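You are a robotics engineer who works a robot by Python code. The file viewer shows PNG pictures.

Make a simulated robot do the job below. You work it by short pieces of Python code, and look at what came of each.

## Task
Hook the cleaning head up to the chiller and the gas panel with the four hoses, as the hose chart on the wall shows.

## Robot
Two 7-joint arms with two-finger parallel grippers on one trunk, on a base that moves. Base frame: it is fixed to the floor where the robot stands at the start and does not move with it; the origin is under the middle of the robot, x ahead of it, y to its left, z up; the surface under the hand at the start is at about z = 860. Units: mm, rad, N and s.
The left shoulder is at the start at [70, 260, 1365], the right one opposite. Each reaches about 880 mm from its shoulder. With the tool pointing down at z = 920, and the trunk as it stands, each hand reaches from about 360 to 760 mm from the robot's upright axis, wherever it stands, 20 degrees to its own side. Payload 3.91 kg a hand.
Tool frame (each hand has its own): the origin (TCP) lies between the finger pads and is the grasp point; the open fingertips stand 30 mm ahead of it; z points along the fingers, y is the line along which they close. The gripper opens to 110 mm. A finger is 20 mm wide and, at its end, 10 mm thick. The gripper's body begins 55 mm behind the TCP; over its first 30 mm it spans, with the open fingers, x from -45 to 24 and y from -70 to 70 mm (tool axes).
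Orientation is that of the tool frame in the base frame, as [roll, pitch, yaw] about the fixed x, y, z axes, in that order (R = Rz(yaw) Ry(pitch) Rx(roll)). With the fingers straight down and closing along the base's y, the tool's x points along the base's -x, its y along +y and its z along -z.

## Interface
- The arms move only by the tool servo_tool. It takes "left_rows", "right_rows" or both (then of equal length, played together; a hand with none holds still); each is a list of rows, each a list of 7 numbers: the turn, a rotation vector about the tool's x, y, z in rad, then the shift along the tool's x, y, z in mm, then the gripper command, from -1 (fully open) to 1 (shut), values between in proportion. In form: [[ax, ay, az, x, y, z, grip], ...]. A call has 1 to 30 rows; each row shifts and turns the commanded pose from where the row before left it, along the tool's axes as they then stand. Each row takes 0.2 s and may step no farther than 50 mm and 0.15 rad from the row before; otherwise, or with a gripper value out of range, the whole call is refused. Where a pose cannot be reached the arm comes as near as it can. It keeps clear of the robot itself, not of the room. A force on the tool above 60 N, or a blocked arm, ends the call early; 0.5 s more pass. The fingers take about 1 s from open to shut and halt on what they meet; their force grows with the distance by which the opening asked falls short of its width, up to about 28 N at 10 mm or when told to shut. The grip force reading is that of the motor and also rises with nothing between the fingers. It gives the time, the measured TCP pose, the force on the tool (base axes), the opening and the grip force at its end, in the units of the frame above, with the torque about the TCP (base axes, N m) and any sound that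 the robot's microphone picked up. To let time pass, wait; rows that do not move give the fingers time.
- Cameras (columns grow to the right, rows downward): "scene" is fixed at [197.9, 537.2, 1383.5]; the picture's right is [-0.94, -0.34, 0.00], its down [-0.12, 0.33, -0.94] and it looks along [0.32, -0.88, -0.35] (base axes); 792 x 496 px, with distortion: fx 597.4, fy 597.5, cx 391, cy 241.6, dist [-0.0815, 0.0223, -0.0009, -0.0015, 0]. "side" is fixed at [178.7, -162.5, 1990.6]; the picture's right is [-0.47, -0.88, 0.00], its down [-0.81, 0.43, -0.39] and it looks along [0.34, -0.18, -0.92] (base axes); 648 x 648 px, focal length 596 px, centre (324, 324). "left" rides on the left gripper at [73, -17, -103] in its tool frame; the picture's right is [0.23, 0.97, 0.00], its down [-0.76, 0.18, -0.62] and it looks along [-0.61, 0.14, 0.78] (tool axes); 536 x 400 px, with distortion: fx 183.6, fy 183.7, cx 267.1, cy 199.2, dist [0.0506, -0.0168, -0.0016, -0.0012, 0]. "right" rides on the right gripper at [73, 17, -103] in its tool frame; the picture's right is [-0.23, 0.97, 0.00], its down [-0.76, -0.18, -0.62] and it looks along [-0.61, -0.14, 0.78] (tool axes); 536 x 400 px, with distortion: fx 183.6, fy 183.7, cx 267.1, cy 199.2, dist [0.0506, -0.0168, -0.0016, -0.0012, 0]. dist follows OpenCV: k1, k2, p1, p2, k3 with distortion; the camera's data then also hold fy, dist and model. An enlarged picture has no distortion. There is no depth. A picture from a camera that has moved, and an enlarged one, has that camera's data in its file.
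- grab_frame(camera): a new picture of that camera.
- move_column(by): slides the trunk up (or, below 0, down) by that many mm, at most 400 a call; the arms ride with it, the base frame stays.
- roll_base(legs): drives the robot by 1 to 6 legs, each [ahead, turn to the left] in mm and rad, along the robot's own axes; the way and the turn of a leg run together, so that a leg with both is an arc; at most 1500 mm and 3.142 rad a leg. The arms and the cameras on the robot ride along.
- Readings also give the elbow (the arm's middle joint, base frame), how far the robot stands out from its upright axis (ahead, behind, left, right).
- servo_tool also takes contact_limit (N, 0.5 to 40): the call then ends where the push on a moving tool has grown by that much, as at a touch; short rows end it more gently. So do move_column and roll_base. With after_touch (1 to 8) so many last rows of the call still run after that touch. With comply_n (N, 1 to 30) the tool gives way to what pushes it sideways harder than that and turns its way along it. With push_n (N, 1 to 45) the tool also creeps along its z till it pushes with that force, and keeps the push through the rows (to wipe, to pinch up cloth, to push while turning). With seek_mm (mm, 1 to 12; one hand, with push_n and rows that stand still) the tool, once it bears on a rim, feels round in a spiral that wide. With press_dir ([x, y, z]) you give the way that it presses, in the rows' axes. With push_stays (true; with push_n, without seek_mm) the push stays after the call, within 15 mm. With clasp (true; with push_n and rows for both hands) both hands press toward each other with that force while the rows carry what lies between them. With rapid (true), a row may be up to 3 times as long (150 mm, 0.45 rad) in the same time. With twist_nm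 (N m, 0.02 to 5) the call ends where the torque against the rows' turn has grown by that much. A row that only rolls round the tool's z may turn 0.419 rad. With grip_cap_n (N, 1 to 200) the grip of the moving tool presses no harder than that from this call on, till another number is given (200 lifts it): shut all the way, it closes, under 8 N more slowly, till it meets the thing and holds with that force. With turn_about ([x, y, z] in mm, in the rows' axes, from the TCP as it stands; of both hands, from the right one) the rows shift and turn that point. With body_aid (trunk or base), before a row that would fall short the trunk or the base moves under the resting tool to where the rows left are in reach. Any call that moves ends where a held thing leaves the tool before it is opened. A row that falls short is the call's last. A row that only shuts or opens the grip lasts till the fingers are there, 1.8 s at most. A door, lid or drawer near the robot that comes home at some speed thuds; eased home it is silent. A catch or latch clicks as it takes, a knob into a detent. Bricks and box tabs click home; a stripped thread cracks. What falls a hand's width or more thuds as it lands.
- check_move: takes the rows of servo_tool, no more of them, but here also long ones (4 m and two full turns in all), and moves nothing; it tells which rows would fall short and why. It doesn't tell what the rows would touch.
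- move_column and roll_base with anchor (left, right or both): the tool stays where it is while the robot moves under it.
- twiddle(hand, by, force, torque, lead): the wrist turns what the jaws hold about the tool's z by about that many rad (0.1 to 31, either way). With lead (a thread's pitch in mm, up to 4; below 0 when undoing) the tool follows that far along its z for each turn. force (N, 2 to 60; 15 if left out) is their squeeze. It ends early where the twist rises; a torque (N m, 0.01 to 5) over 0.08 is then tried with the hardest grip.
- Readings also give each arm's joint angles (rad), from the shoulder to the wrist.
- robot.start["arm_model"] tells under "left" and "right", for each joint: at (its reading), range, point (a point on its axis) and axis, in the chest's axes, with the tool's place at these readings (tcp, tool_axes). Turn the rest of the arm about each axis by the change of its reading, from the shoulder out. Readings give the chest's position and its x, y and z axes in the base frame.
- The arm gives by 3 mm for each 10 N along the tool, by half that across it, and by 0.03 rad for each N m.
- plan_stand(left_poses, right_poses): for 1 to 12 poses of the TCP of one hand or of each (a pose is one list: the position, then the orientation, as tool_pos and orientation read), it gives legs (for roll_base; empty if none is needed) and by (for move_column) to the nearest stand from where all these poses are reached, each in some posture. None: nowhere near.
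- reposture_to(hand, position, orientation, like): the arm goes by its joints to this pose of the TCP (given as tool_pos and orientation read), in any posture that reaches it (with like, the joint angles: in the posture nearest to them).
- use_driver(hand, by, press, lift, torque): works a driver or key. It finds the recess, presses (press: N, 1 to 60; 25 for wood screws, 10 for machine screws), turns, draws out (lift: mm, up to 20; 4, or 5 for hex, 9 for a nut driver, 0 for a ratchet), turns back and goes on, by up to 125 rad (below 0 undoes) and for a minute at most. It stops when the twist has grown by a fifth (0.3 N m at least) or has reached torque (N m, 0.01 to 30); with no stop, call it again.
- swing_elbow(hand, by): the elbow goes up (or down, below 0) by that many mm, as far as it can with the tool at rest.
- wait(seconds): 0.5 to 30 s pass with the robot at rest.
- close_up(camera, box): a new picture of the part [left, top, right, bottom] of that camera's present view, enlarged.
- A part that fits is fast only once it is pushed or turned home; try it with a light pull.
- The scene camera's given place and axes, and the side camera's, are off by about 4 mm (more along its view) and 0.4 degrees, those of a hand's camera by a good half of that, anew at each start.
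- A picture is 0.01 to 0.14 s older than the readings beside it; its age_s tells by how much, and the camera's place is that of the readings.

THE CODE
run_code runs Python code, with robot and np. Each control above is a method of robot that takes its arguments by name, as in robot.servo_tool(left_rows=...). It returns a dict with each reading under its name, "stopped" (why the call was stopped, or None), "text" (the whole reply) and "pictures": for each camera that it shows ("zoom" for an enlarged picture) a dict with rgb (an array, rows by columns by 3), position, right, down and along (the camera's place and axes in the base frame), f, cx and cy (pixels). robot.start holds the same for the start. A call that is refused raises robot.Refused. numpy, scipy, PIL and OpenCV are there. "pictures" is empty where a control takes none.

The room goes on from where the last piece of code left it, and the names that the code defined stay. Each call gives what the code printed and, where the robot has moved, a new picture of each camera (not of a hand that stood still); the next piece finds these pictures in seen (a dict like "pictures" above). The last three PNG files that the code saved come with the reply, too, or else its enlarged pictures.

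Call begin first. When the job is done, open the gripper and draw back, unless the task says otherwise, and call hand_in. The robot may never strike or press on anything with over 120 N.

Request:
begin()

```text
The code runs in /workdir/runs/start0.
t: 0.0
left_tool_pos: [316.8, -10.2, 1202.6]
left_orientation: [-3.14, 0.001, -3.141]
left_force: [-0.1, 0.3, -0.3]
left_torque: [-0.02, 0.02, -0.02]
left_width: 109.9
left_grip_force: 0.2
left_joint angles: [2.231, -0.094, -1.824, 2.211, -0.923, 0.344, -2.377]
left_elbow: [370.7, 194.4, 1587.9]
right_tool_pos: [439.6, -455.1, 1221.8]
right_orientation: [-3.141, 0.0, 3.142]
right_force: [0.1, -0.4, 0.0]
right_torque: [-0.02, -0.03, 0.0]
right_width: 110.3
right_grip_force: 0.2
right_joint angles: [-0.531, 2.286, 0.377, 1.99, -1.061, 0.436, 2.431]
right_elbow: [225.4, -537.3, 1570.4]
trunk travel left (down, up): [-875.0, 65.0]
robot x, y, heading: [4.7, -0.1, 0.005]
stands out: [494.0, 284.0, 323.0, 622.0]
chest position: [-0.4, 0.1, 1364.1]
chest axes: [[1.0, 0.0, -0.0001], [0.0, 1.0, 0.0002], [0.0001, -0.0002, 1.0]]
at 0 s; pictures: scene, right, left, side
```

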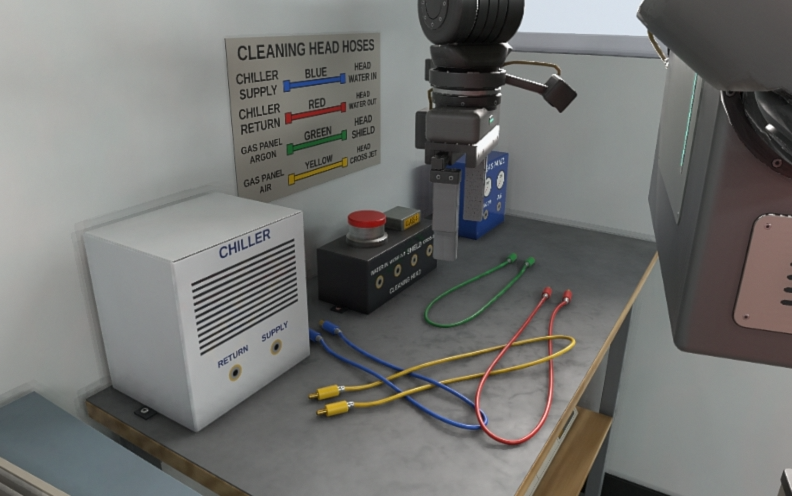

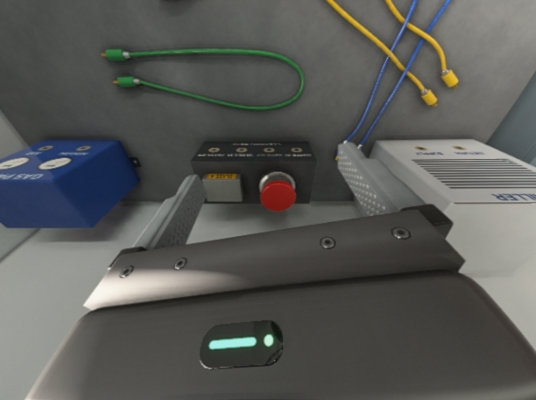

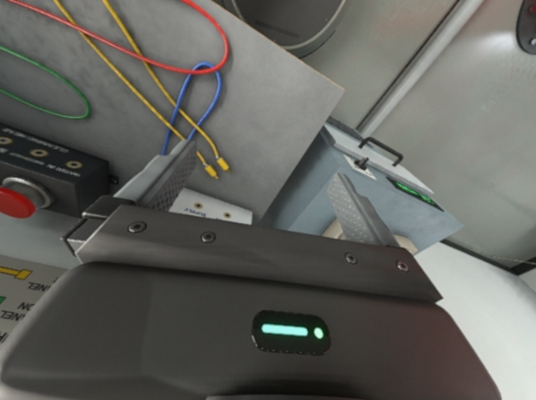

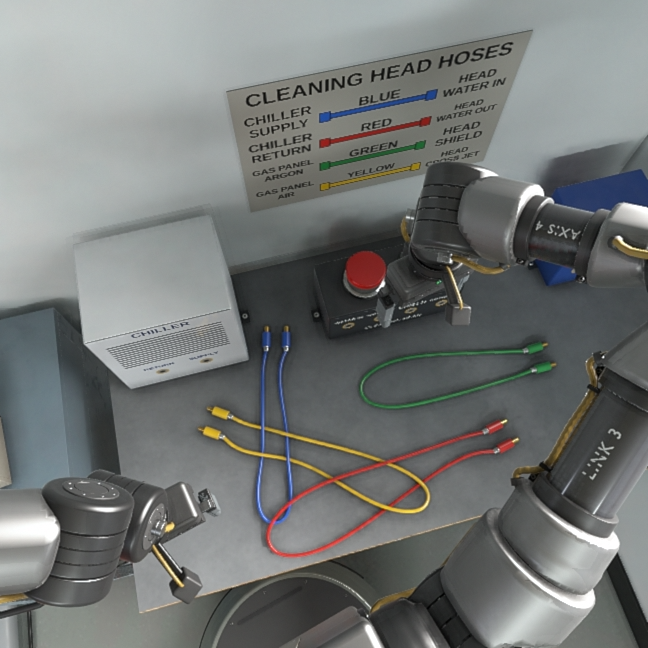

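```python
import json
print(robot.start.keys())
for k,v in robot.start['pictures'].items():
    print(k,{a:(b if a!='rgb' else b.shape) for a,b in v.items()})
print(robot.start['arm_model'])
r=robot.close_up(camera='scene',box=[300,130,520,320])
r=robot.close_up(camera='scene',box=[220,20,400,200])
r=robot.close_up(camera='right',box=[0,100,330,240])
```

```text
dict_keys(['stopped', 'text', 't', 'left_tool_pos', 'left_orientation', 'left_force', 'left_torque', 'left_width', 'left_grip_force', 'left_joint angles', 'left_elbow', 'right_tool_pos', 'right_orientation', 'right_force', 'right_torque', 'right_width', 'right_grip_force', 'right_joint angles', 'right_elbow', 'trunk travel left (down, up)', 'robot x, y, heading', 'stands out', 'chest position', 'chest axes', 'pictures', 'arm_model'])
scene {'position': array([ 197.9,  537.2, 1383.5]), 'right': array([-0.9407, -0.3393,  0.    ]), 'down': array([-0.1191,  0.3301, -0.9364]), 'along': array([ 0.3177, -0.8809, -0.3509]), 'f': 597.4, 'cx': 391.0, 'cy': 241.6, 'fy': 597.5, 'dist': array([-0.0815,  0.0223, -0.0009, -0.0015,  0.    ]), 'model': 'radial', 'age_s': 0.121, 'rgb': (496, 792, 3)}
right {'position': array([ 366.3, -437.8, 1324.6]), 'right': array([2.269e-01, 9.739e-01, 3.000e-04]), 'down': array([ 0.7625, -0.1778,  0.6221]), 'along': array([ 0.6059, -0.1409, -0.7829]), 'f': 183.6, 'cx': 267.1, 'cy': 199.2, 'fy': 183.7, 'dist': array([ 0.0506, -0.0168, -0.0016, -0.0012,  0.    ]), 'model': 'radial', 'age_s': 0.115, 'rgb': (400, 536, 3)}
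left {'position': array([ 245.7,  -27.6, 1306.8]), 'right': array([-2.285e-01,  9.735e-01,  1.000e-04]), 'down': array([0.7605, 0.1784, 0.6243]), 'along': array([ 0.6077,  0.1427, -0.7812]), 'f': 183.6, 'cx': 267.1, 'cy': 199.2, 'fy': 183.7, 'dist': array([ 0.0506, -0.0168, -0.0016, -0.0012,  0.    ]), 'model': 'radial', 'age_s': 0.105, 'rgb': (400, 536, 3)}
side {'position': array([ 178.7, -162.5, 1990.6]), 'right': array([-0.4672, -0.8841,  0.    ]), 'down': array([-0.8146,  0.4305, -0.3888]), 'along': array([ 0.3438, -0.1817, -0.9213]), 'f': 596.1, 'cx': 324.0, 'cy': 324.0, 'age_s': 0.099, 'rgb': (648, 648, 3)}
{'left': {'at': [2.22983, -0.09355, -1.82387, 2.21081, -0.9238, 0.3447, -2.37714], 'range': [[-1.15192, 2.96706], [-0.40143, 2.56563], [-2.56563, 2.56563], [0.03491, 2.51327], [-1.46608, 1.46608], [-2.00713, 2.00713], [-3.00197, 3.00197]], 'point': [[69.8, 188.1, 0.0], [69.8, 260.5, 0.0], [159.1, 249.9, 69.3], [370.1, 195.3, 223.0], [297.4, 8.6, 101.8], [316.4, -9.5, 28.8], [316.4, -9.5, -26.2]], 'axis': [[0.0, -1.0, 0.0002], [-0.6125, 0.0002, 0.7904], [-0.787, 0.0932, -0.6099], [0.6115, 0.2491, -0.751], [-0.6802, 0.6504, -0.3381], [0.6911, 0.7227, -0.0002], [-0.0001, 0.0003, 1.0]], 'slides': [False, False, False, False, False, False, False], 'tcp': [316.4, -9.6, -161.2], 'tool_axes': [[-1.0, -0.0013, -0.0001], [-0.0013, 1.0, -0.0003], [0.0001, -0.0003, -1.0]]}, 'right': {'at': [-0.53041, 2.28725, 0.37647, 1.99037, -1.06116, 0.43703, 2.43212], 'range': [[-1.15192, 2.96706], [-0.40143, 2.56563], [-2.56563, 2.56563], [0.03491, 2.51327], [-1.46608, 1.46608], [-2.00713, 2.00713], [-3.00197, 3.00197]], 'point': [[69.8, -187.5, 0.1], [69.8, -259.8, 0.1], [107.5, -345.4, 64.5], [224.7, -537.7, 207.4], [414.4, -433.6, 118.0], [439.3, -454.9, 47.8], [439.3, -454.9, -7.2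]], 'axis': [[0.0, -1.0, 0.0002], [-0.8627, 0.0001, 0.5057], [0.3321, -0.7541, 0.5667], [0.0375, 0.6108, 0.7909], [0.6872, -0.5903, 0.4234], [0.6516, 0.7586, 0.0001], [0.0003, -0.0001, -1.0]], 'slides': [False, False, False, False, False, False, False], 'tcp': [439.3, -455.0, -142.2], 'tool_axes': [[-1.0, 0.0002, -0.0003], [0.0002, 1.0, -0.0001], [0.0003, -0.0001, -1.0]]}}
at 0 s; pictures: 002_zoom.png, 003_zoom.png, 004_zoom.png
```

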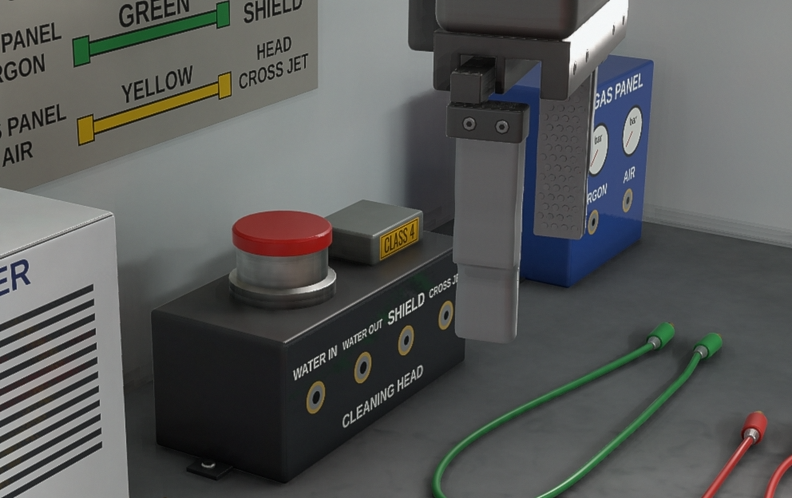

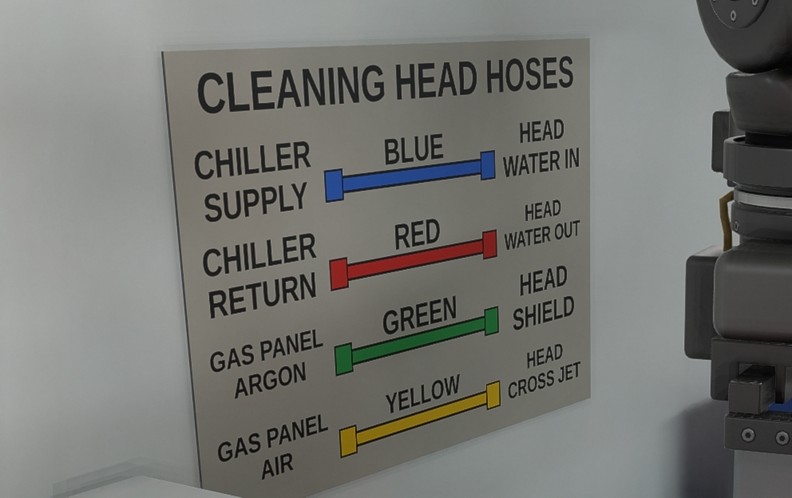

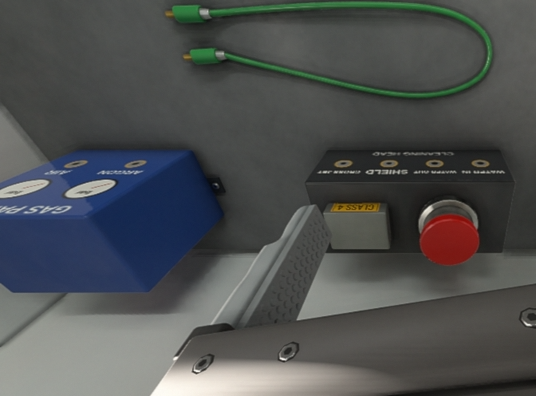

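```python
import cv2
from PIL import Image, ImageDraw
from scipy.spatial.transform import Rotation as Rot
np.set_printoptions(precision=2,suppress=True,linewidth=150)
def ray(p,u,v):
    f=p['f'];fy=p.get('fy',f)
    if 'dist' in p and p['dist'] is not None and np.any(p['dist']):
        K=np.array([[f,0,p['cx']],[0,fy,p['cy']],[0,0,1.]])
        x,y=cv2.undistortPointsIter(np.array([[[u,v]]],float),K,np.array(p['dist'],float),None,None,(3,50,1e-8))[0,0]
    else:
        x,y=(u-p['cx'])/f,(v-p['cy'])/fy
    d=np.array(p['right'])*x+np.array(p['down'])*y+np.array(p['along'])
    return np.array(p['position'],float),d/np.linalg.norm(d)
def onz(p,u,v,z):
    o,d=ray(p,u,v);return o+d*(z-o[2])/d[2]
def onplane(p,u,v,p0,n):
    o,d=ray(p,u,v);return o+d*np.dot(np.array(p0)-o,n)/np.dot(d,n)
def tri(*obs):
    A=np.zeros((3,3));b=np.zeros(3);rs=[]
    for p,u,v in obs:
        o,d=ray(p,u,v);M=np.eye(3)-np.outer(d,d);A+=M;b+=M@o;rs.append((o,M))
    X=np.linalg.solve(A,b)
    return X,np.array([np.linalg.norm(M@(X-o)) for o,M in rs])
def proj(p,X):
    X=np.atleast_2d(np.array(X,float))-p['position']
    c=np.stack([X@p['right'],X@p['down'],X@p['along']],1)
    f=p['f'];fy=p.get('fy',f)
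    K=np.array([[f,0,p['cx']],[0,fy,p['cy']],[0,0,1.]])
    dist=np.array(p['dist'],float) if p.get('dist') is not None else np.zeros(5)
    return cv2.projectPoints(c,np.zeros(3),np.zeros(3),K,dist)[0].reshape(-1,2).squeeze()
def zoom(cam,box):
    return robot.close_up(camera=cam,box=[int(b) for b in box])['pictures']['zoom']
S0=robot.start['pictures']
z1=zoom('scene',[210,310,360,430])
z2=zoom('side',[140,310,300,470])
z3=zoom('side',[440,320,590,470])
for z in (z1,z2,z3): print({a:(b if a!='rgb' else b.shape) for a,b in z.items()})
```

```text
{'position': array([ 197.9,  537.2, 1383.5]), 'right': array([-0.94, -0.34,  0.  ]), 'down': array([-0.12,  0.33, -0.94]), 'along': array([ 0.32, -0.88, -0.35]), 'f': 2423.9, 'cx': 831.2, 'cy': -278.0, 'age_s': 0.121, 'rgb': (498, 792, 3)}
{'position': array([ 178.7, -162.5, 1990.6]), 'right': array([-0.47, -0.88,  0.  ]), 'down': array([-0.81,  0.43, -0.39]), 'along': array([ 0.34, -0.18, -0.92]), 'f': 2414.3, 'cx': 745.2, 'cy': 56.7, 'age_s': 0.099, 'rgb': (648, 648, 3)}
{'position': array([ 178.7, -162.5, 1990.6]), 'right': array([-0.47, -0.88,  0.  ]), 'down': array([-0.81,  0.43, -0.39]), 'along': array([ 0.34, -0.18, -0.92]), 'f': 2575.3, 'cx': -501.1, 'cy': 17.3, 'age_s': 0.099, 'rgb': (648, 648, 3)}
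at 0 s; pictures: 005_zoom.png, 006_zoom.png, 007_zoom.png
```

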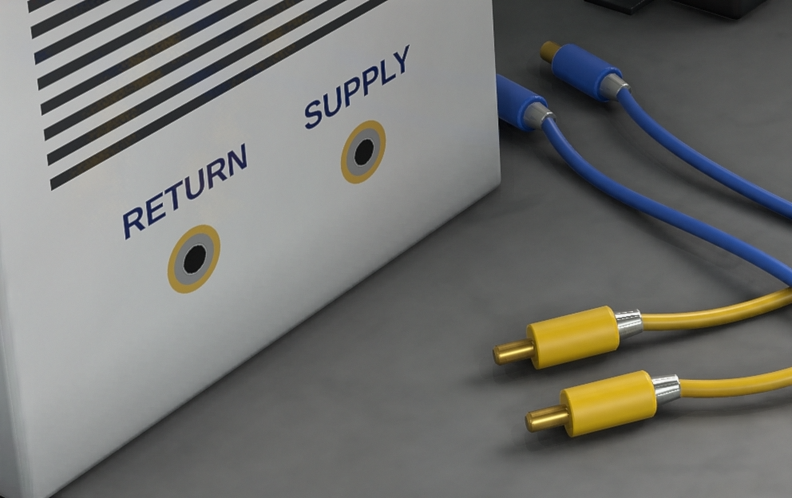

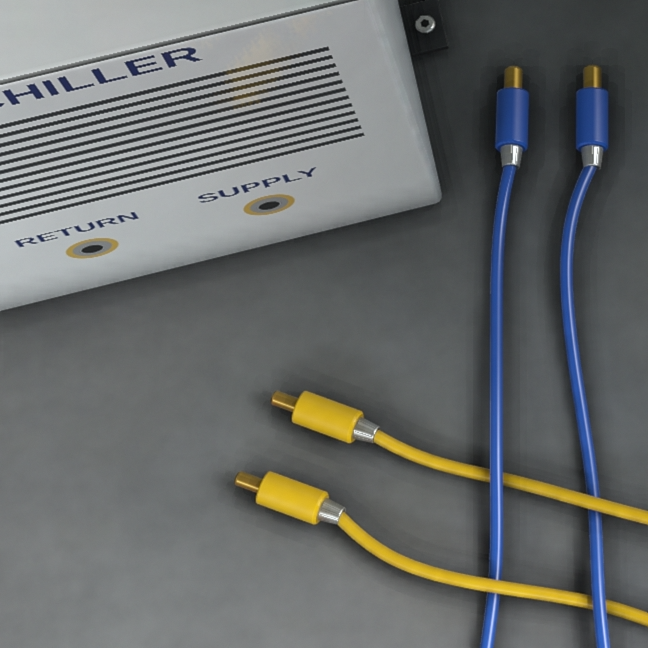

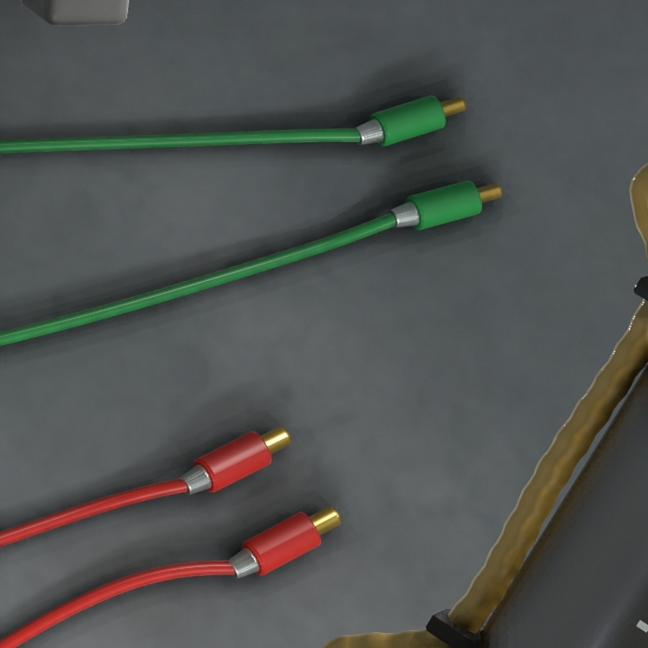

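```python
print('return',tri((z1,194,259),(z2,92,249)))
print('supply',tri((z1,363,152),(z2,269,205)))
print('y1 tip',tri((z1,495,355),(z2,274,398)))
print('y1 rear',tri((z1,641,321),(z2,377,434)))
print('y2 tip',tri((z1,528,423),(z2,237,479)))
print('y2 rear',tri((z1,679,386),(z2,342,515)))
print('b2 tip',tri((z1,544,48),(z2,592,67)))
print('b2 rear',tri((z1,622,92),(z2,592,166)))
print('chiller corner',tri((z1,500,183),(z2,441,202)))
sc,sd,rc,lc=S0['scene'],S0['side'],S0['right'],S0['left']
print('head in',tri((sc,379,282),(sd,349,326),(rc,296.5,150)))
print('head out',tri((sc,398,270),(rc,269,150)))
print('head shield',tri((sc,414,260),(rc,241,150)))
print('head cj',tri((sc,429,250),(rc,214,150)))
print('argon',tri((sc,485,214),(rc,83,149)))
print('air',tri((sc,499,206),(rc,46,148)))
for n,(u,v) in dict(g1=(548,345),g1r=(523,351),g2=(556,365),g2r=(531,370),r1=(507,421),r1r=(483,432),r2=(519,440),r2r=(494,451),
   gl=(362,385),bl=(275,521),rl=(270,545),yl=(428,500),tc=(139,612),te=(480,517)).items():
    print(n,onz(sd,u,v,868))
z4=zoom('side',[240,420,450,580])
z5=zoom('scene',[370,320,590,460])
```

```text
return (array([638.77, -57.68, 920.64]), array([4.54, 4.54]))
supply (array([ 620.43, -139.37,  920.56]), array([4.7, 4.7]))
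y1 tip (array([ 549.41, -102.02,  873.89]), array([4.8, 4.8]))
y1 rear (array([ 510.11, -138.32,  873.98]), array([4.17, 4.17]))
y2 tip (array([521.51, -71.31, 873.9 ]), array([4.51, 4.51]))
y2 rear (array([ 482.58, -108.11,  873.53]), array([3.9, 3.9]))
b2 tip (array([ 631.89, -310.81,  874.77]), array([5.71, 5.71]))
b2 rear (array([ 584.26, -287.49,  874.42]), array([5.29, 5.29]))
chiller corner (array([ 604.47, -213.87,  867.94]), array([5.37, 5.37]))
head in (array([ 556.43, -412.28,  920.46]), array([7.55, 5.26, 2.91]))
head out (array([ 543.02, -472.6 ,  922.62]), array([4.75, 4.75]))
head shield (array([ 529.84, -535.74,  921.06]), array([5.42, 5.42]))
head cj (array([ 515.53, -595.42,  923.06]), array([5.53, 5.53]))
argon (array([ 450.69, -870.36,  928.07]), array([6.13, 6.13]))
air (array([ 429.87, -942.21,  930.74]), array([4.97, 4.97]))
g1 [ 346.24 -761.33  868.  ]
g1r [ 359.16 -709.32  868.  ]
g2 [ 304.14 -750.04  868.  ]
g2r [ 318.77 -700.01  868.  ]
r1 [ 256.02 -599.27  868.  ]
r1r [ 259.74 -546.82  868.  ]
r2 [ 215.24 -598.43  868.  ]
r2r [ 220.08 -544.98  868.  ]
gl [ 448.12 -389.11  868.  ]
bl [ 299.53 -126.95  868.  ]
rl [ 267.33 -101.39  868.  ]
yl [ 202.29 -388.78  868.  ]
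tc [275.08 141.82 868.  ]
te [ 133.45 -455.9   868.  ]
at 0 s; pictures: 008_zoom.png, 009_zoom.png
```

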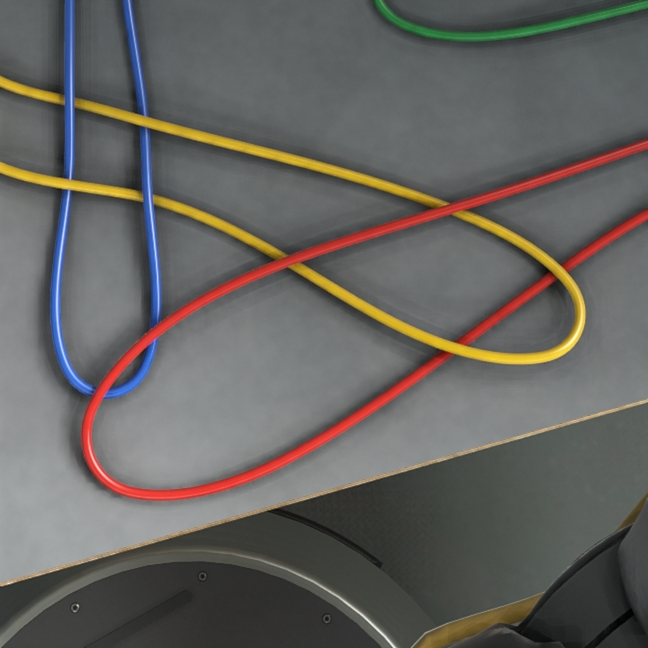

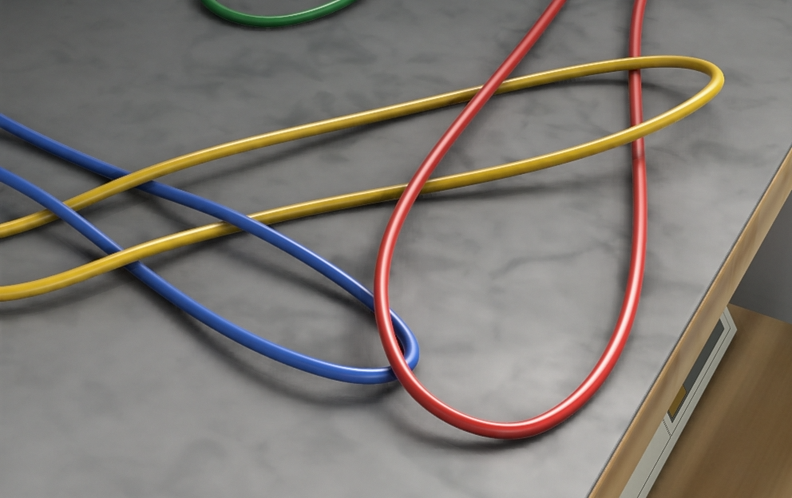

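```python
PSI=np.radians(-13.2)
N=np.array([np.cos(PSI),np.sin(PSI),0]);W=np.array([-np.sin(PSI),np.cos(PSI),0]);Z=np.array([0,0,1.])
def uw(p): return np.array([np.dot(p,N),np.dot(p,W),p[2]])
def P(u,w,z): return u*N+w*W+z*Z
def ori(psi,tilt,roll=0):
    psi=np.radians(psi);t=np.radians(tilt)
    a=np.array([np.cos(psi),np.sin(psi),0]);z=a*np.sin(t)-Z*np.cos(t);y=np.array([-np.sin(psi),np.cos(psi),0])
    R=np.stack([np.cross(y,z),y,z],1)
    return Rot.from_rotvec(a*np.radians(roll)).as_matrix()@R
def rpy(R): return Rot.from_matrix(R).as_euler('xyz').tolist()
last=robot.start
G={'left':-1.0,'right':-1.0}
def pose(h,r=None):
    r=r or last
    return np.array(r[h+'_tool_pos'],float),Rot.from_euler('xyz',r[h+'_orientation']).as_matrix()
def mkrows(p,R,wps,g,step=30,astep=0.12):
    rows=[]
    for p1,R1 in wps:
        p1=np.array(p1,float); R1=R if R1 is None else R1
        rv=Rot.from_matrix(R.T@R1).as_rotvec()
        n=int(max(1,np.ceil(np.linalg.norm(p1-p)/step),np.ceil(np.linalg.norm(rv)/astep)))
        d=(p1-p)/n;dR=Rot.from_rotvec(rv/n).as_matrix()
        for i in range(n):
            rows.append([*(rv/n).tolist(),*(R.T@d).tolist(),float(g)]);R=R@dR
        p=p1
    return rows
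def upd(r):
    global last
    if 'left_tool_pos' in r and 'right_tool_pos' in r: last=r
    else: last={**last,**r}
    return r
def rep(h,r=None):
    r=r or last;p,R=pose(h,r)
    hd=np.degrees(np.arctan2(-R[0,1],R[1,1]));a=np.array([np.cos(np.radians(hd)),np.sin(np.radians(hd)),0])
    tl=np.degrees(np.arctan2(R[:,2]@a,-R[2,2]))
    print(h,'t',r['t'],'pos',p,'uw',uw(p),'hd %.1f tilt %.1f'%(hd,tl),'F(uwz)',uw(np.array(r[h+'_force'])),'w',r[h+'_width'],'gf',r[h+'_grip_force'],'stop:',r['stopped'],{k:r[k] for k in r if 'sound' in k or 'hear' in k})
def go(h,wps,g=None,step=30,astep=0.12,hold=0,quiet=False,**kw):
    if g is not None: G[h]=g
    p,R=pose(h);rows=mkrows(p,R,wps,G[h],step,astep)+[[0,0,0,0,0,0,G[h]]]*hold
    for i in range(0,len(rows),30):
        r=upd(robot.servo_tool(**{h+'_rows':rows[i:i+30]},**kw))
        if r['stopped']: break
    if not quiet: rep(h)
    return r
def chk(h,wps):
    p,R=pose(h);rows=mkrows(p,R,wps,G[h],1000,3)
    r=robot.check_move(**{h+'_rows':rows});print(r['text']);return r
def gw(w): return float(np.clip(1-2*w/110,-1,1))
def tcp_for(pt,R,ahead=21): return np.array(pt)-R[:,2]*ahead
Ri=ori(-13.2,35)
for nm,w in dict(ret=91,sup=8,win=-273,out=-334,sh=-398,cj=-460,ar=-742,air=-817).items():
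    for h in ('left','right'):
        ps=[list(tcp_for(P(u,w,920),Ri))+rpy(Ri) for u in (620,570)]
        r=robot.plan_stand(**{h+'_poses':ps});print(nm,h,r['text'])
```

```text
ret left legs: []
by: -100.0
ret right legs: []
by: -100.0
sup left legs: [[0.0, -1.571], [75.0, 0.0], [0.0, 1.571]]
by: -100.0
sup right legs: []
by: 0.0
win left legs: [[0.0, -0.983], [270.4, 0.0], [0.0, 0.983]]
by: 0.0
win right legs: []
by: 0.0
out left legs: [[0.0, -1.326], [309.2, 0.0], [0.0, 1.326]]
by: 0.0
out right legs: []
by: 0.0
sh left legs: [[0.0, -1.374], [382.4, 0.0], [0.0, 1.374]]
by: 0.0
sh right legs: []
by: 0.0
cj left legs: [[0.0, -1.405], [456.2, 0.0], [0.0, 1.405]]
by: 0.0
cj right legs: []
by: 0.0
ar left legs: [[0.0, -1.571], [600.0, 0.0], [0.0, 1.309]]
by: -100.0
ar right legs: [[0.0, -1.107], [167.7, 0.0], [0.0, 1.107]]
by: 0.0
air left legs: [[0.0, -1.571], [600.0, 0.0], [0.0, 1.047]]
by: -100.0
air right legs: [[0.0, -1.107], [167.7, 0.0], [0.0, 1.107]]
by: -100.0
at 0 s; pictures: scene, side
```

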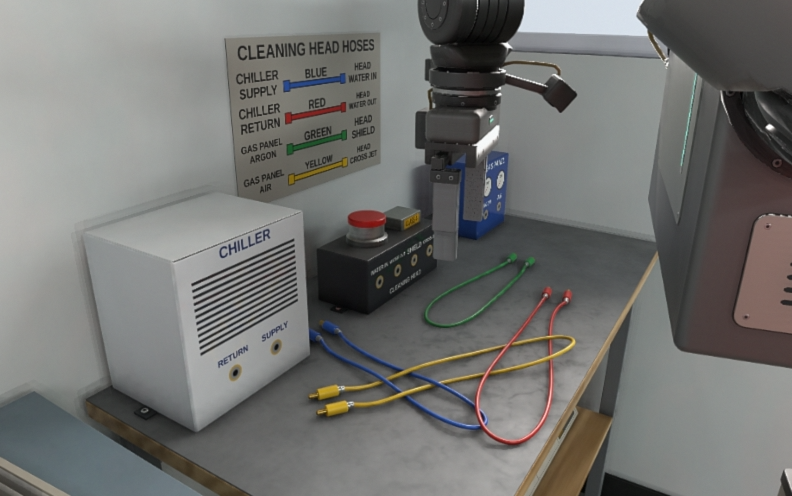

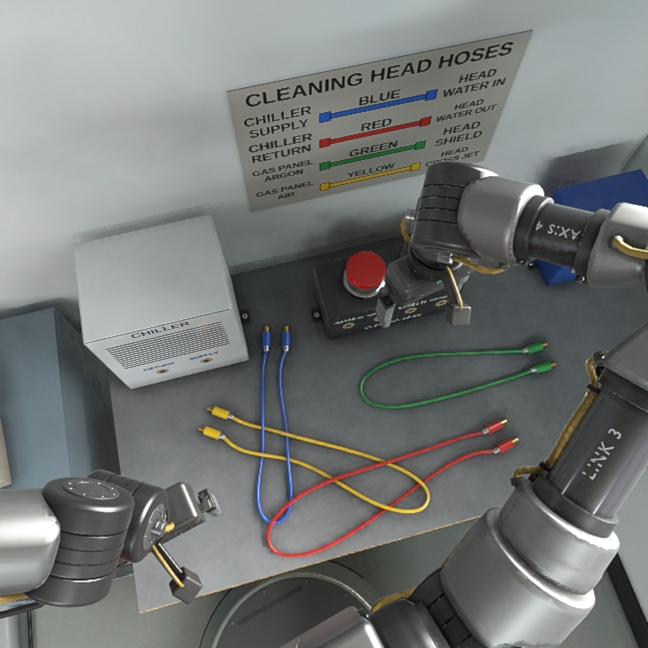

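```python
AM=robot.start['arm_model']
def fk(h,q,chest=None,Rc=None,full=False):
    m=AM[h];Rr=np.eye(3);t=np.zeros(3);pts=[];axs=[]
    for i in range(7):
        a=np.array(m['axis'][i]);a=a/np.linalg.norm(a);p=np.array(m['point'][i])
        pts.append(Rr@p+t);axs.append(Rr@a)
        Ri_=Rot.from_rotvec(a*(q[i]-m['at'][i])).as_matrix()
        t=t+Rr@(p-Ri_@p);Rr=Rr@Ri_
    p=Rr@np.array(m['tcp'])+t;R=Rr@np.array(m['tool_axes']).T
    chest=np.array(last['chest position']) if chest is None else np.array(chest)
    Rc=np.array(last['chest axes']).T if Rc is None else Rc
    if full: return Rc@p+chest,Rc@R,np.array(pts)@Rc.T+chest,np.array(axs)@Rc.T
    return Rc@p+chest,Rc@R
def ik(h,p,R,q0,chest=None,Rc=None,it=150,center=0.05):
    rg=np.array(AM[h]['range']);q=np.array(q0,float);mid=rg.mean(1);half=(rg[:,1]-rg[:,0])/2
    for k in range(it):
        pp,RR,pts,axs=fk(h,q,chest,Rc,True)
        e=np.r_[(p-pp)/300,Rot.from_matrix(R@RR.T).as_rotvec()]
        J=np.vstack([np.cross(axs,pp-pts).T/300,axs.T])
        Ji=J.T@np.linalg.inv(J@J.T+1e-3*np.eye(6))
        x=(q-mid)/half
        dq=Ji@e+((np.eye(7)-np.linalg.pinv(J)@J)@(-center*x**5*4) if k<it-10 else 0)
        dq*=min(1,0.3/max(1e-9,np.abs(dq).max()))
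        q=np.clip(q+dq,rg[:,0]+0.02,rg[:,1]-0.02)
    pp,RR,pts,axs=fk(h,q,chest,Rc,True)
    return q,np.linalg.norm(p-pp),np.linalg.norm(Rot.from_matrix(R@RR.T).as_rotvec()),np.minimum(q-rg[:,0],rg[:,1]-q).min(),pts
print(fk('right',last['right_joint angles']))
T={'ret':(P(620,91,920),-13.2),'sup':(P(620,8,920),-13.2),'in':(P(620,-273,920),-13.2),'cj':(P(620,-460,920),-13.2),
'blue':(P(665,-140,872),-26),'yel':(P(530,20,872),43),'red2':(P(345,-500,872),-94),'red1':(P(385,-500,872),-94),'green':(P(490,-630,872),-104)}
for dz in (0,-100,-200):
  print('trunk',dz)
  for nm,(pt,hd) in T.items():
    R=ori(hd,35);q,e,ea,mg,pts=ik('right',tcp_for(pt,R),R,last['right_joint angles'],chest=[0,0,1364+dz])
    print(nm,q,'err %.1f %.3f margin %.2f'%(e,ea,mg),'elbow',pts[3])
```

```text
(array([ 439.07, -454.98, 1221.5 ]), array([[-1., -0.,  0.],
       [-0.,  1.,  0.],
       [-0.,  0., -1.]]))
trunk 0
ret [-1.13  2.55  1.07  1.9  -1.45 -0.63  2.98] err 426.2 0.423 margin 0.02 elbow [ 373.48 -449.73 1490.13]
sup [-1.13  2.55  1.01  1.94 -1.39 -0.7   2.98] err 364.5 0.464 margin 0.02 elbow [ 373.69 -450.56 1488.38]
in [-1.13  2.55  0.16  1.93 -0.08 -0.75  2.8 ] err 135.8 0.231 margin 0.02 elbow [ 368.81 -468.16 1470.65]
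cj [-1.13  2.13  0.03  1.69  0.18 -0.4   2.29] err 94.0 0.159 margin 0.02 elbow [ 266.5  -579.36 1422.2 ]
blue [-1.13  2.55  0.91  1.82 -1.27 -0.8   2.98] err 356.3 0.537 margin 0.02 elbow [ 373.84 -451.91 1485.88]
yel [-1.13  2.55  0.45  2.05  0.22 -0.74  1.88] err 303.4 0.539 margin 0.02 elbow [ 372.02 -461.09 1475.11]
red2 [-1.13  2.55  0.24  2.22 -1.4  -0.55  2.98] err 270.7 1.786 margin 0.02 elbow [ 369.84 -466.16 1471.67]
red1 [-1.13  2.51  0.34  2.11 -1.43 -0.52  2.98] err 268.9 1.659 margin 0.02 elbow [ 363.37 -476.31 1469.55]
green [-1.13  1.98  0.68  1.58 -1.19 -0.63  2.98] err 256.7 0.788 margin 0.02 elbow [ 233.14 -598.92 1414.17]
trunk -100
ret [-1.13  2.55  1.16  1.91 -1.45 -0.52  2.98] err 343.7 0.308 margin 0.02 elbow [ 373.02 -448.67 1392.81]
sup [-1.13  2.55  1.09  1.96 -1.39 -0.58  2.98] err 269.2 0.342 margin 0.02 elbow [ 373.37 -449.43 1390.84]
in [-1.13  2.37  0.41  2.06 -0.47 -0.66  2.79] err 11.5 0.020 margin 0.02 elbow [ 334.93 -515.22 1357.1 ]
cj [-0.85  1.89  0.13  1.85 -0.31 -0.35  2.16] err 0.0 0.000 margin 0.30 elbow [ 181.8  -618.03 1321.65]
blue [-1.13  2.55  0.94  1.85 -1.23 -0.67  2.98] err 236.0 0.410 margin 0.02 elbow [ 373.81 -451.44 1386.7 ]
yel [-1.13  2.55  0.61  2.1  -0.12 -0.63  2.09] err 183.2 0.348 margin 0.02 elbow [ 373.12 -457.62 1378.32]
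red2 [-1.13  2.55 -0.05  2.37 -1.03 -0.71  2.98] err 105.7 1.744 margin 0.02 elbow [ 365.7  -473.47 1368.8 ]
red1 [-1.13  2.42  0.2   2.26 -1.25 -0.58  2.98] err 107.0 1.655 margin 0.02 elbow [ 342.78 -506.21 1358.66]
green [-1.13  1.89  0.68  1.63 -1.29 -0.53  2.98] err 110.9 0.756 margin 0.02 elbow [ 205.38 -612.57 1300.97]
trunk -200
ret [-1.13  2.55  1.27  1.89 -1.45 -0.41  2.98] err 273.4 0.181 margin 0.02 elbow [ 372.27 -447.7  1295.94]
sup [-1.13  2.55  1.23  1.96 -1.44 -0.43  2.98] err 194.1 0.241 margin 0.02 elbow [ 372.61 -448.06 1294.65]
in [-0.91  2.28  0.54  2.16 -0.79 -0.5   2.88] err 0.0 0.000 margin 0.12 elbow [ 290.59 -535.85 1302.76]
cj [-0.38  1.77  0.13  1.93 -0.78 -0.28  2.18] err 0.0 0.000 margin 0.58 elbow [ 128.15 -629.66 1227.27]
blue [-1.13  2.55  1.04  1.88 -1.29 -0.52  2.98] err 131.4 0.336 margin 0.02 elbow [ 373.6  -450.16 1289.2 ]
yel [-1.13  2.55  0.83  2.16 -0.45 -0.48  2.27] err 83.6 0.178 margin 0.02 elbow [ 373.83 -453.36 1283.59]
red2 [-1.13  2.55 -0.99  2.49  0.7  -0.96  2.98] err 45.0 0.550 margin 0.02 elbow [ 347.35 -493.68 1275.63]
red1 [-1.13  2.55 -0.88  2.49  0.48 -0.84  2.98] err 76.3 0.714 margin 0.02 elbow [ 349.6  -491.97 1273.59]
green [-0.95  1.81  0.58  1.72 -1.45 -0.45  2.98] err 18.7 0.768 margin 0.02 elbow [ 170.35 -623.82 1203.69]
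at 0 s; pictures: none, as the robot has not moved
```

```python
def rotm(a,th):
    K=np.array([[0,-a[2],a[1]],[a[2],0,-a[0]],[-a[1],a[0],0]])
    return np.eye(3)+np.sin(th)[:,None,None]*K+(1-np.cos(th))[:,None,None]*(K@K)
def fkb(h,Q):
    m=AM[h];n=len(Q);Rr=np.tile(np.eye(3),(n,1,1));t=np.zeros((n,3));pts=[];axs=[]
    for i in range(7):
        a=np.array(m['axis'][i]);a=a/np.linalg.norm(a);p=np.array(m['point'][i])
        pts.append(Rr@p+t);axs.append(Rr@a)
        R1=rotm(a,Q[:,i]-m['at'][i])
        t=t+np.einsum('nij,nj->ni',Rr,p-R1@p);Rr=Rr@R1
    return Rr@np.array(m['tcp'])+t,Rr@np.array(m['tool_axes']).T,np.stack(pts,1),np.stack(axs,1)
def ikb(h,p,R,Q,chest,Rc=np.eye(3),it=80,center=0.2):
    p=Rc.T@(np.array(p)-chest);R=Rc.T@R
    rg=np.array(AM[h]['range']);Q=np.array(Q,float);mid=rg.mean(1);half=(rg[:,1]-rg[:,0])/2
    for k in range(it):
        pp,RR,pts,axs=fkb(h,Q)
        e=np.c_[(p-pp)/300,Rot.from_matrix(R@RR.transpose(0,2,1)).as_rotvec()]
        J=np.concatenate([np.cross(axs,pp[:,None]-pts)/300,axs],2).transpose(0,2,1)
        Ji=J.transpose(0,2,1)@np.linalg.inv(J@J.transpose(0,2,1)+5e-4*np.eye(6))
        dq=np.einsum('nij,nj->ni',Ji,e)
        if k<it-8: dq+=np.einsum('nij,nj->ni',np.eye(7)-Ji@J,-center*((Q-mid)/half)**5)
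        dq*=np.minimum(1,0.3/np.maximum(1e-9,np.abs(dq).max(1)))[:,None]
        Q=np.clip(Q+dq,rg[:,0]+0.02,rg[:,1]-0.02)
    pp,RR,pts,axs=fkb(h,Q)
    err=np.linalg.norm(p-pp,axis=1)+300*np.linalg.norm(Rot.from_matrix(R@RR.transpose(0,2,1)).as_rotvec(),axis=1)
    return Q,err,np.minimum(Q-rg[:,0],rg[:,1]-Q).min(1),pts@Rc.T+chest
rng=np.random.default_rng(0)
def sols(h,p,R,chest,Rc=np.eye(3),n=80,top=4):
    rg=np.array(AM[h]['range']);Q,err,mg,pts=ikb(h,p,R,rng.uniform(rg[:,0],rg[:,1],(n,7)),np.array(chest,float),Rc)
    out=[]
    for i in np.argsort(-mg):
        if err[i]<2 and all(np.abs(Q[i]-o[0]).max()>0.7 for o in out): out.append((Q[i],mg[i],pts[i,3]))
    return out[:top]
for dz in (-100,):
  for nm,(pt,hd) in T.items():
    R=ori(hd,35);print(nm)
    for q,mg,el in sols('right',tcp_for(pt,R),R,[0,0,1364+dz]): print('   ',q,'%.2f'%mg,el.round())
```

```text
ret
    [ 0.68  0.04 -0.81  1.61 -0.04 -1.73  1.03] 0.28 [ 324. -252.  982.]
    [ 1.74 -0.12 -2.27  1.51 -1.05 -0.37 -2.82] 0.18 [ 441. -192. 1309.]
sup
    [ 0.56  0.17 -0.68  1.81  0.01 -1.75  0.86] 0.25 [ 289. -304.  957.]
    [ 1.73  0.12 -2.21  1.74 -1.1  -0.54 -2.86] 0.14 [ 447. -282. 1304.]
in
    [ 1.21  1.08 -1.46  2.03 -1.13 -0.78  2.55] 0.34 [ 263. -579. 1196.]
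    [ 0.27 -0.    0.39  2.06 -0.01 -1.71 -0.17] 0.30 [ 199. -271.  907.]
    [ 1.54 -0.38  1.91  2.03  1.13 -0.78 -2.9 ] 0.02 [ 432. -148. 1242.]
cj
    [ 0.78  1.47 -1.09  1.83 -0.71 -0.43  1.95] 0.69 [ 126. -633. 1227.]
    [ 0.21  1.38 -0.39  1.81 -0.85 -0.47  1.88] 0.61 [ 115. -629. 1190.]
    [-0.85  1.89  0.13  1.85 -0.3  -0.35  2.16] 0.30 [ 182. -618. 1322.]
    [ 0.52  0.07  0.95  1.85  0.17 -1.76 -0.91] 0.25 [ 271. -311.  946.]
blue
    [ 0.42  0.32 -0.45  1.76  0.04 -1.61  0.82] 0.40 [ 244. -367.  944.]
    [ 0.43  0.25 -0.22  1.72 -0.72 -1.62  1.35] 0.39 [ 252. -348.  943.]
    [ 0.56 -0.37  0.19  1.62  1.44 -0.95 -1.27] 0.03 [ 283. -128.  979.]
    [ 1.18  0.57 -1.43  1.62 -1.42 -0.93  2.98] 0.02 [ 381. -439. 1141.]
yel
    [ 1.07  0.62 -1.43  1.96 -0.91 -0.67  1.77] 0.55 [ 358. -454. 1111.]
    [ 0.22 -0.2  -0.25  1.96  0.92 -1.75 -1.37] 0.20 [ 178. -176.  910.]
red2
    [ 1.39 -0.04  2.21  2.35  0.46 -0.81 -1.7 ] 0.16 [ 440. -269. 1179.]
    [-0.02  1.38 -1.14  2.36  1.34 -1.9   1.56] 0.11 [  81. -626. 1163.]
    [-0.54  1.22 -0.41  2.36  1.06 -1.91  1.54] 0.10 [  21. -612. 1129.]
    [-0.06 -0.03  1.08  2.35 -0.95 -1.91  1.42] 0.09 [  63. -277.  885.]
red1
    [ 1.18 -0.21  1.84  2.26  0.84 -0.67 -1.62] 0.20 [ 415. -212. 1114.]
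    [-0.43  0.6   0.3   2.26  0.13 -1.96  1.46] 0.05 [ -32. -481.  973.]
    [-0.2   0.22  0.71  2.26 -0.57 -1.96  1.51] 0.05 [  19. -363.  902.]
    [-0.44  1.07 -0.24  2.26  0.9  -1.97  1.41] 0.04 [  16. -588. 1081.]
green
    [ 1.24  0.13  1.75  1.64  0.82 -0.25 -1.35] 0.53 [ 420. -337. 1139.]
    [-0.04  0.63  0.51  1.69 -0.1  -1.8   1.38] 0.21 [  84. -494.  966.]
    [ 1.37  1.34 -1.88  1.55 -1.37 -0.58 -2.59] 0.10 [ 181. -621. 1232.]
at 0 s; pictures: none, as the robot has not moved
```

```python
def Rz(d): return Rot.from_euler('z',d,degrees=True).as_matrix()
qA=np.array([0.9,1.0,-1.2,1.8,-0.7,-0.5,1.9])
for dz in (-50,-150):
  print('trunk',dz)
  for nm,(pt,hd) in T.items():
    R=ori(hd,35);s=nm.ljust(6)
    for bh in (-75,-60,-45,-30,-15,0,15,30,45):
        Q,err,mg,pts=ikb('right',tcp_for(pt,R),R,qA+rng.normal(0,0.15,(3,7)),np.array([0,0,1364+dz]),Rz(bh),it=40)
        i=np.argmax(mg-err)
        s+=(' %3d:%.2f/%4d'%(bh,mg[i],pts[i,3,2]) if err[i]<2 else ' %3d:   --    '%bh)
    print(s)
```

```text
trunk -50
ret    -75:   --     -60:   --     -45:   --     -30:   --     -15:0.20/1100   0:0.41/1044  15:0.24/ 988  30:   --      45:   --    
sup    -75:   --     -60:   --     -45:   --     -30:0.10/1121 -15:0.37/1083   0:   --      15:   --      30:   --      45:   --    
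in     -75:   --     -60:   --     -45:0.34/1155 -30:0.49/1135 -15:0.41/1153   0:0.44/1183  15:0.39/1258  30:0.32/1363  45:0.36/1368
cj     -75:   --     -60:   --     -45:0.51/1191 -30:0.62/1173 -15:0.68/1193   0:0.77/1240  15:0.66/1354  30:0.71/1386  45:0.11/1292
blue   -75:   --     -60:   --     -45:   --     -30:0.28/1112 -15:0.61/1071   0:0.46/1028  15:0.05/1131  30:   --      45:   --    
yel    -75:   --     -60:   --     -45:   --     -30:0.37/1123 -15:0.64/1113   0:0.64/1105  15:0.44/1109  30:0.28/1179  45:0.20/1252
red2   -75:0.20/1077 -60:0.30/1026 -45:0.17/ 991 -30:0.10/ 967 -15:0.09/ 946   0:0.17/1160  15:0.02/1170  30:0.30/1014  45:   --    
red1   -75:0.08/1103 -60:0.39/1053 -45:0.22/1008 -30:0.12/ 979 -15:0.04/ 945   0:0.16/1100  15:   --      30:   --      45:   --    
green  -75:   --     -60:   --     -45:0.46/1136 -30:0.47/1078 -15:0.34/1033   0:   --      15:   --      30:0.03/1176  45:   --    
trunk -150
ret    -75:   --     -60:   --     -45:   --     -30:   --     -15:   --       0:   --      15:   --      30:   --      45:   --    
sup    -75:   --     -60:   --     -45:   --     -30:0.05/1112 -15:0.05/1185   0:   --      15:   --      30:   --      45:   --    
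in     -75:   --     -60:   --     -45:0.35/1132 -30:0.30/1151 -15:0.27/1180   0:0.24/1193  15:0.22/1198  30:0.15/1344  45:0.18/1390
cj     -75:   --     -60:   --     -45:0.48/1149 -30:0.44/1147 -15:0.46/1161   0:0.58/1193  15:0.53/1264  30:0.38/1375  45:0.16/1372
blue   -75:   --     -60:   --     -45:   --     -30:0.28/1059 -15:0.06/1110   0:   --      15:   --      30:   --      45:   --    
yel    -75:   --     -60:   --     -45:0.05/1114 -30:0.38/1101 -15:0.47/1102   0:0.46/1113  15:0.22/1120  30:0.04/1150  45:   --    
red2   -75:0.16/ 977 -60:0.04/ 928 -45:   --     -30:   --     -15:   --       0:0.02/1166  15:   --      30:   --      45:   --    
red1   -75:0.08/1011 -60:0.12/ 953 -45:   --     -30:   --     -15:   --       0:   --      15:   --      30:   --      45:   --    
green  -75:   --     -60:   --     -45:0.51/1075 -30:0.16/ 975 -15:   --       0:   --      15:0.07/ 982  30:   --      45:   --
at 0 s; pictures: none, as the robot has not moved
```

```python
Rl=pose('left')[1]
r=chk('left',[([330,200,1200],ori(20,0)),([250,400,1180],ori(50,0)),([50,500,1150],ori(85,0))])
print(r.keys())
for pt,hd in (([50,500,1150],85),([0,450,1100],0),([100,480,1150],45)):
    print(pt)
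    for q,mg,el in sols('left',np.array(pt),ori(hd,0),[0,0,1364]): print('   ',q,'%.2f'%mg,el.round())
R=ori(-13.2,35)
for q,mg,el in sols('right',P(520,-370,1060),R,[0,0,1364]): print('   ',q,'%.2f'%mg,el.round())
r=chk('right',[(P(520,-370,1060),R)])
```

```text
left hand would fall short: row 1, 2, 3 (row 1: joint 3, 4 at its end (1 is at the shoulder); short by 47.0 mm and 0.087 rad; the last pose is in reach with the trunk moved by -200.0 mm; with body_aid the robot looks for a place from which the rows are in reach)
dict_keys(['stopped', 'text', 'left hand would fall short', 'pictures'])
[50, 500, 1150]
[0, 450, 1100]
[100, 480, 1150]
    [ 1.87  0.23  2.27  2.29  1.17 -0.73  2.44] 0.23 [ 422. -370. 1454.]
    [ 0.51  1.44 -0.74  2.29 -1.05 -0.73  2.38] 0.23 [ 123. -633. 1315.]
    [-0.76  1.93  0.08  2.29 -0.44 -0.72  2.39] 0.22 [ 184. -614. 1441.]
    [ 0.34 -0.12  0.85  2.29  0.09 -1.94 -0.74] 0.07 [ 216. -239. 1014.]
every row is in reach
at 0 s; pictures: scene, side
```

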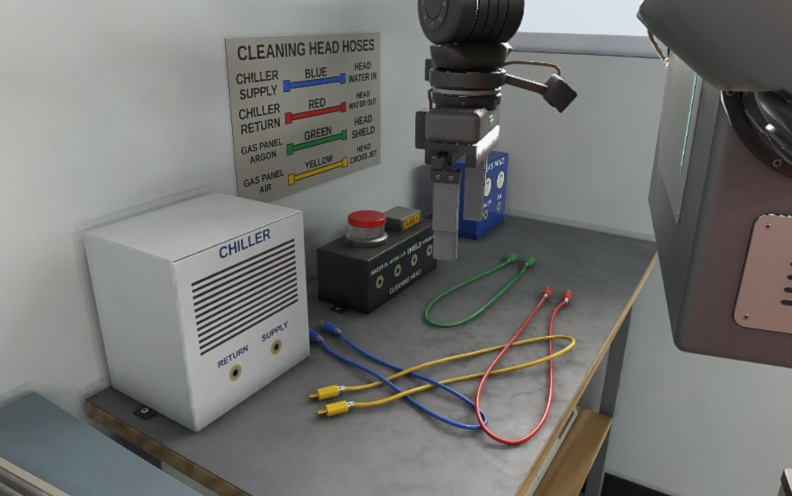

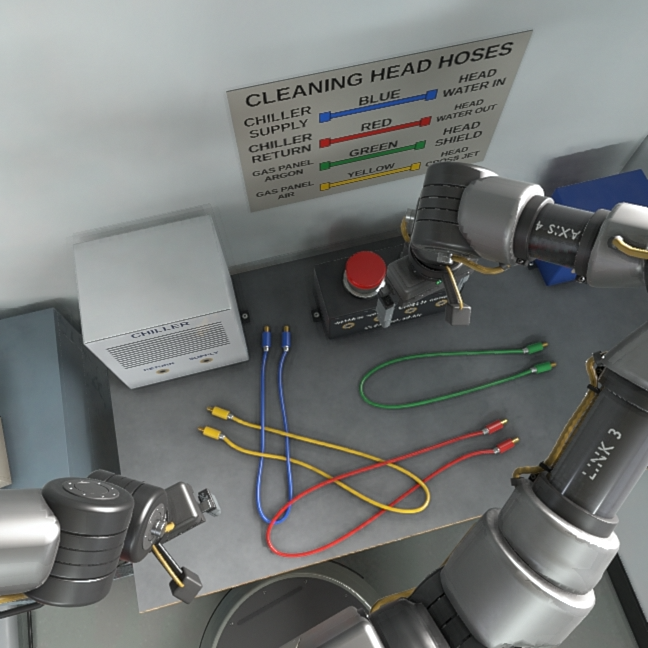

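```python
for pt,hd in (([440,300,1222],0),([440,455,1222],0),([300,620,1200],45),([100,680,1180],80),([-100,640,1150],90)):
    print(pt)
    for q,mg,el in sols('left',np.array(pt),ori(hd,0),[0,0,1364]): print('   ',q,'%.2f'%mg,el.round())
r=chk('left',[([440,100,1220],ori(10,0)),([460,300,1220],ori(20,0)),([400,500,1220],ori(40,0)),([280,620,1200],ori(60,0)),([100,680,1180],ori(85,0))])
```

```text
[440, 300, 1222]
    [ 2.22  0.76 -2.05  2.17 -1.31  0.37  2.92] 0.09 [ 313.  501. 1529.]
    [-0.75  2.48  0.8   2.17 -1.06  0.4   2.93] 0.07 [ 298.  477. 1576.]
[440, 455, 1222]
    [-0.53  2.29  0.38  1.99 -1.06  0.44  2.43] 0.28 [ 225.  538. 1571.]
    [ 2.35 -0.07  2.21  2.01  0.75  0.49  2.82] 0.18 [ 354.  260. 1616.]
    [ 2.36  1.04 -2.26  1.95 -1.45  0.35  2.37] 0.02 [ 233.  575. 1501.]
[300, 620, 1200]
    [ 0.12  2.12 -0.46  1.96 -1.08  0.39  2.68] 0.32 [  74.  590. 1552.]
[100, 680, 1180]
    [ 0.79  2.31 -1.25  1.99 -1.09  0.33  2.81] 0.19 [ -89.  560. 1535.]
[-100, 640, 1150]
    [ 0.13  2.35 -2.22  2.04  0.36  0.34  2.8 ] 0.21 [  19.  547. 1608.]
    [2.64 1.12 0.84 2.   1.15 0.24 2.95] 0.05 [ 121.  611. 1500.]
left hand would fall short: row 3, 4, 5 (row 3: joint 3, 7 at its end (1 is at the shoulder); short by 201.0 mm and 0.332 rad; another posture of the arm reaches the last pose; with body_aid the robot looks for a place from which the rows are in reach)
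at 0 s; pictures: scene, side
```

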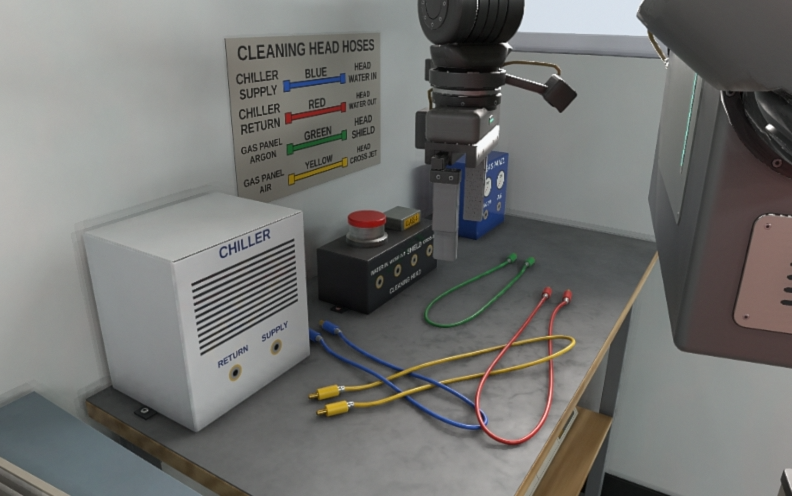

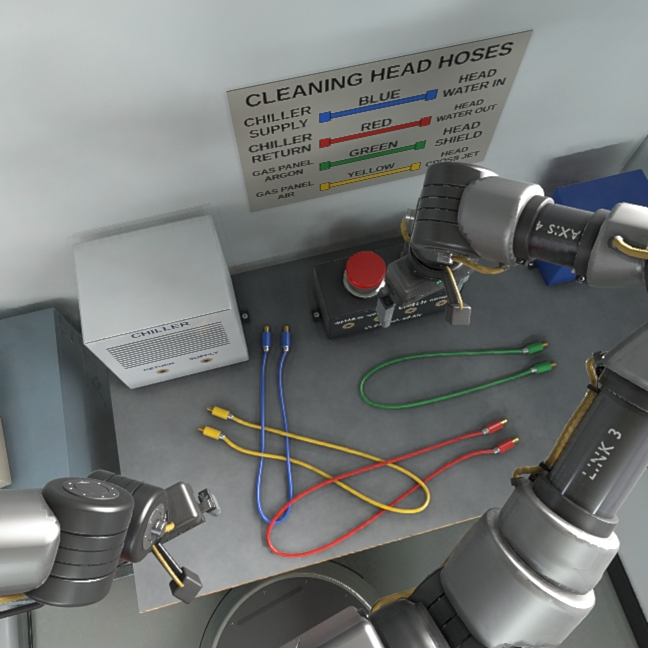

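```python
for nm,(u,v) in dict(ch_tr=(303,210),ch_tl=(173,262),ch_bl=(196,432),head_tl=(367,265),gas_tr=(507,152),gas_br=(503,222)).items():
    print(nm,uw(onplane(sc,u,v,N*635,N)))
r=go('left',[([440,60,1260],ori(0,0)),([440,250,1290],ori(0,0))])
print(r['text'])
```

```text
ch_tr [ 635.    -63.47 1119.23]
ch_tl [ 635.    169.   1116.99]
ch_bl [635.   172.18 874.48]
head_tl [ 635.   -223.16  975.44]
gas_tr [ 635.   -839.67 1067.89]
gas_br [ 635.   -844.1   879.69]
left t 2.8 pos [ 438.2  186.  1282.7] uw [ 384.15  281.15 1282.7 ] hd 0.4 tilt 0.2 F(uwz) [0.2  0.46 0.  ] w 109.9 gf 0.0 stop: None {}
t: 2.8
left_tool_pos: [438.2, 186.0, 1282.7]
left_orientation: [3.139, 0.003, -3.135]
left_force: [0.3, 0.4, 0.0]
left_torque: [-0.03, 0.0, 0.01]
left_width: 109.9
left_grip_force: 0.0
left_joint angles: [2.649, 0.218, -2.557, 2.133, -0.543, 0.609, -3.009]
left_elbow: [268.0, 325.1, 1684.2]
left hand out of reach, approached as far as the arm can: row 11 (row 11: joint 3, 7 at its end (1 is at the shoulder); short by 11.0 mm and 0.0 rad)
right_tool_pos: [440.0, -454.9, 1221.6]
right_orientation: [-3.141, 0.0, 3.142]
right_force: [0.0, 0.6, 0.7]
right_torque: [-0.02, -0.02, -0.01]
right_width: 110.3
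right_grip_force: 0.1
right_joint angles: [-0.531, 2.286, 0.375, 1.99, -1.061, 0.436, 2.431]
right_elbow: [225.4, -537.3, 1570.4]
left joints allow a turn about the tool's z of: [0.0, -6.109]
trunk travel left (down, up): [-875.0, 65.0]
robot x, y, heading: [4.6, -0.1, 0.005]
stands out: [494.0, 284.0, 397.0, 622.0]
chest position: [0.5, 0.5, 1365.1]
chest axes: [[1.0, -0.0001, -0.0005], [0.0001, 1.0, -0.0003], [0.0005, 0.0003, 1.0]]
at 3 s; pictures: scene, left, side
```

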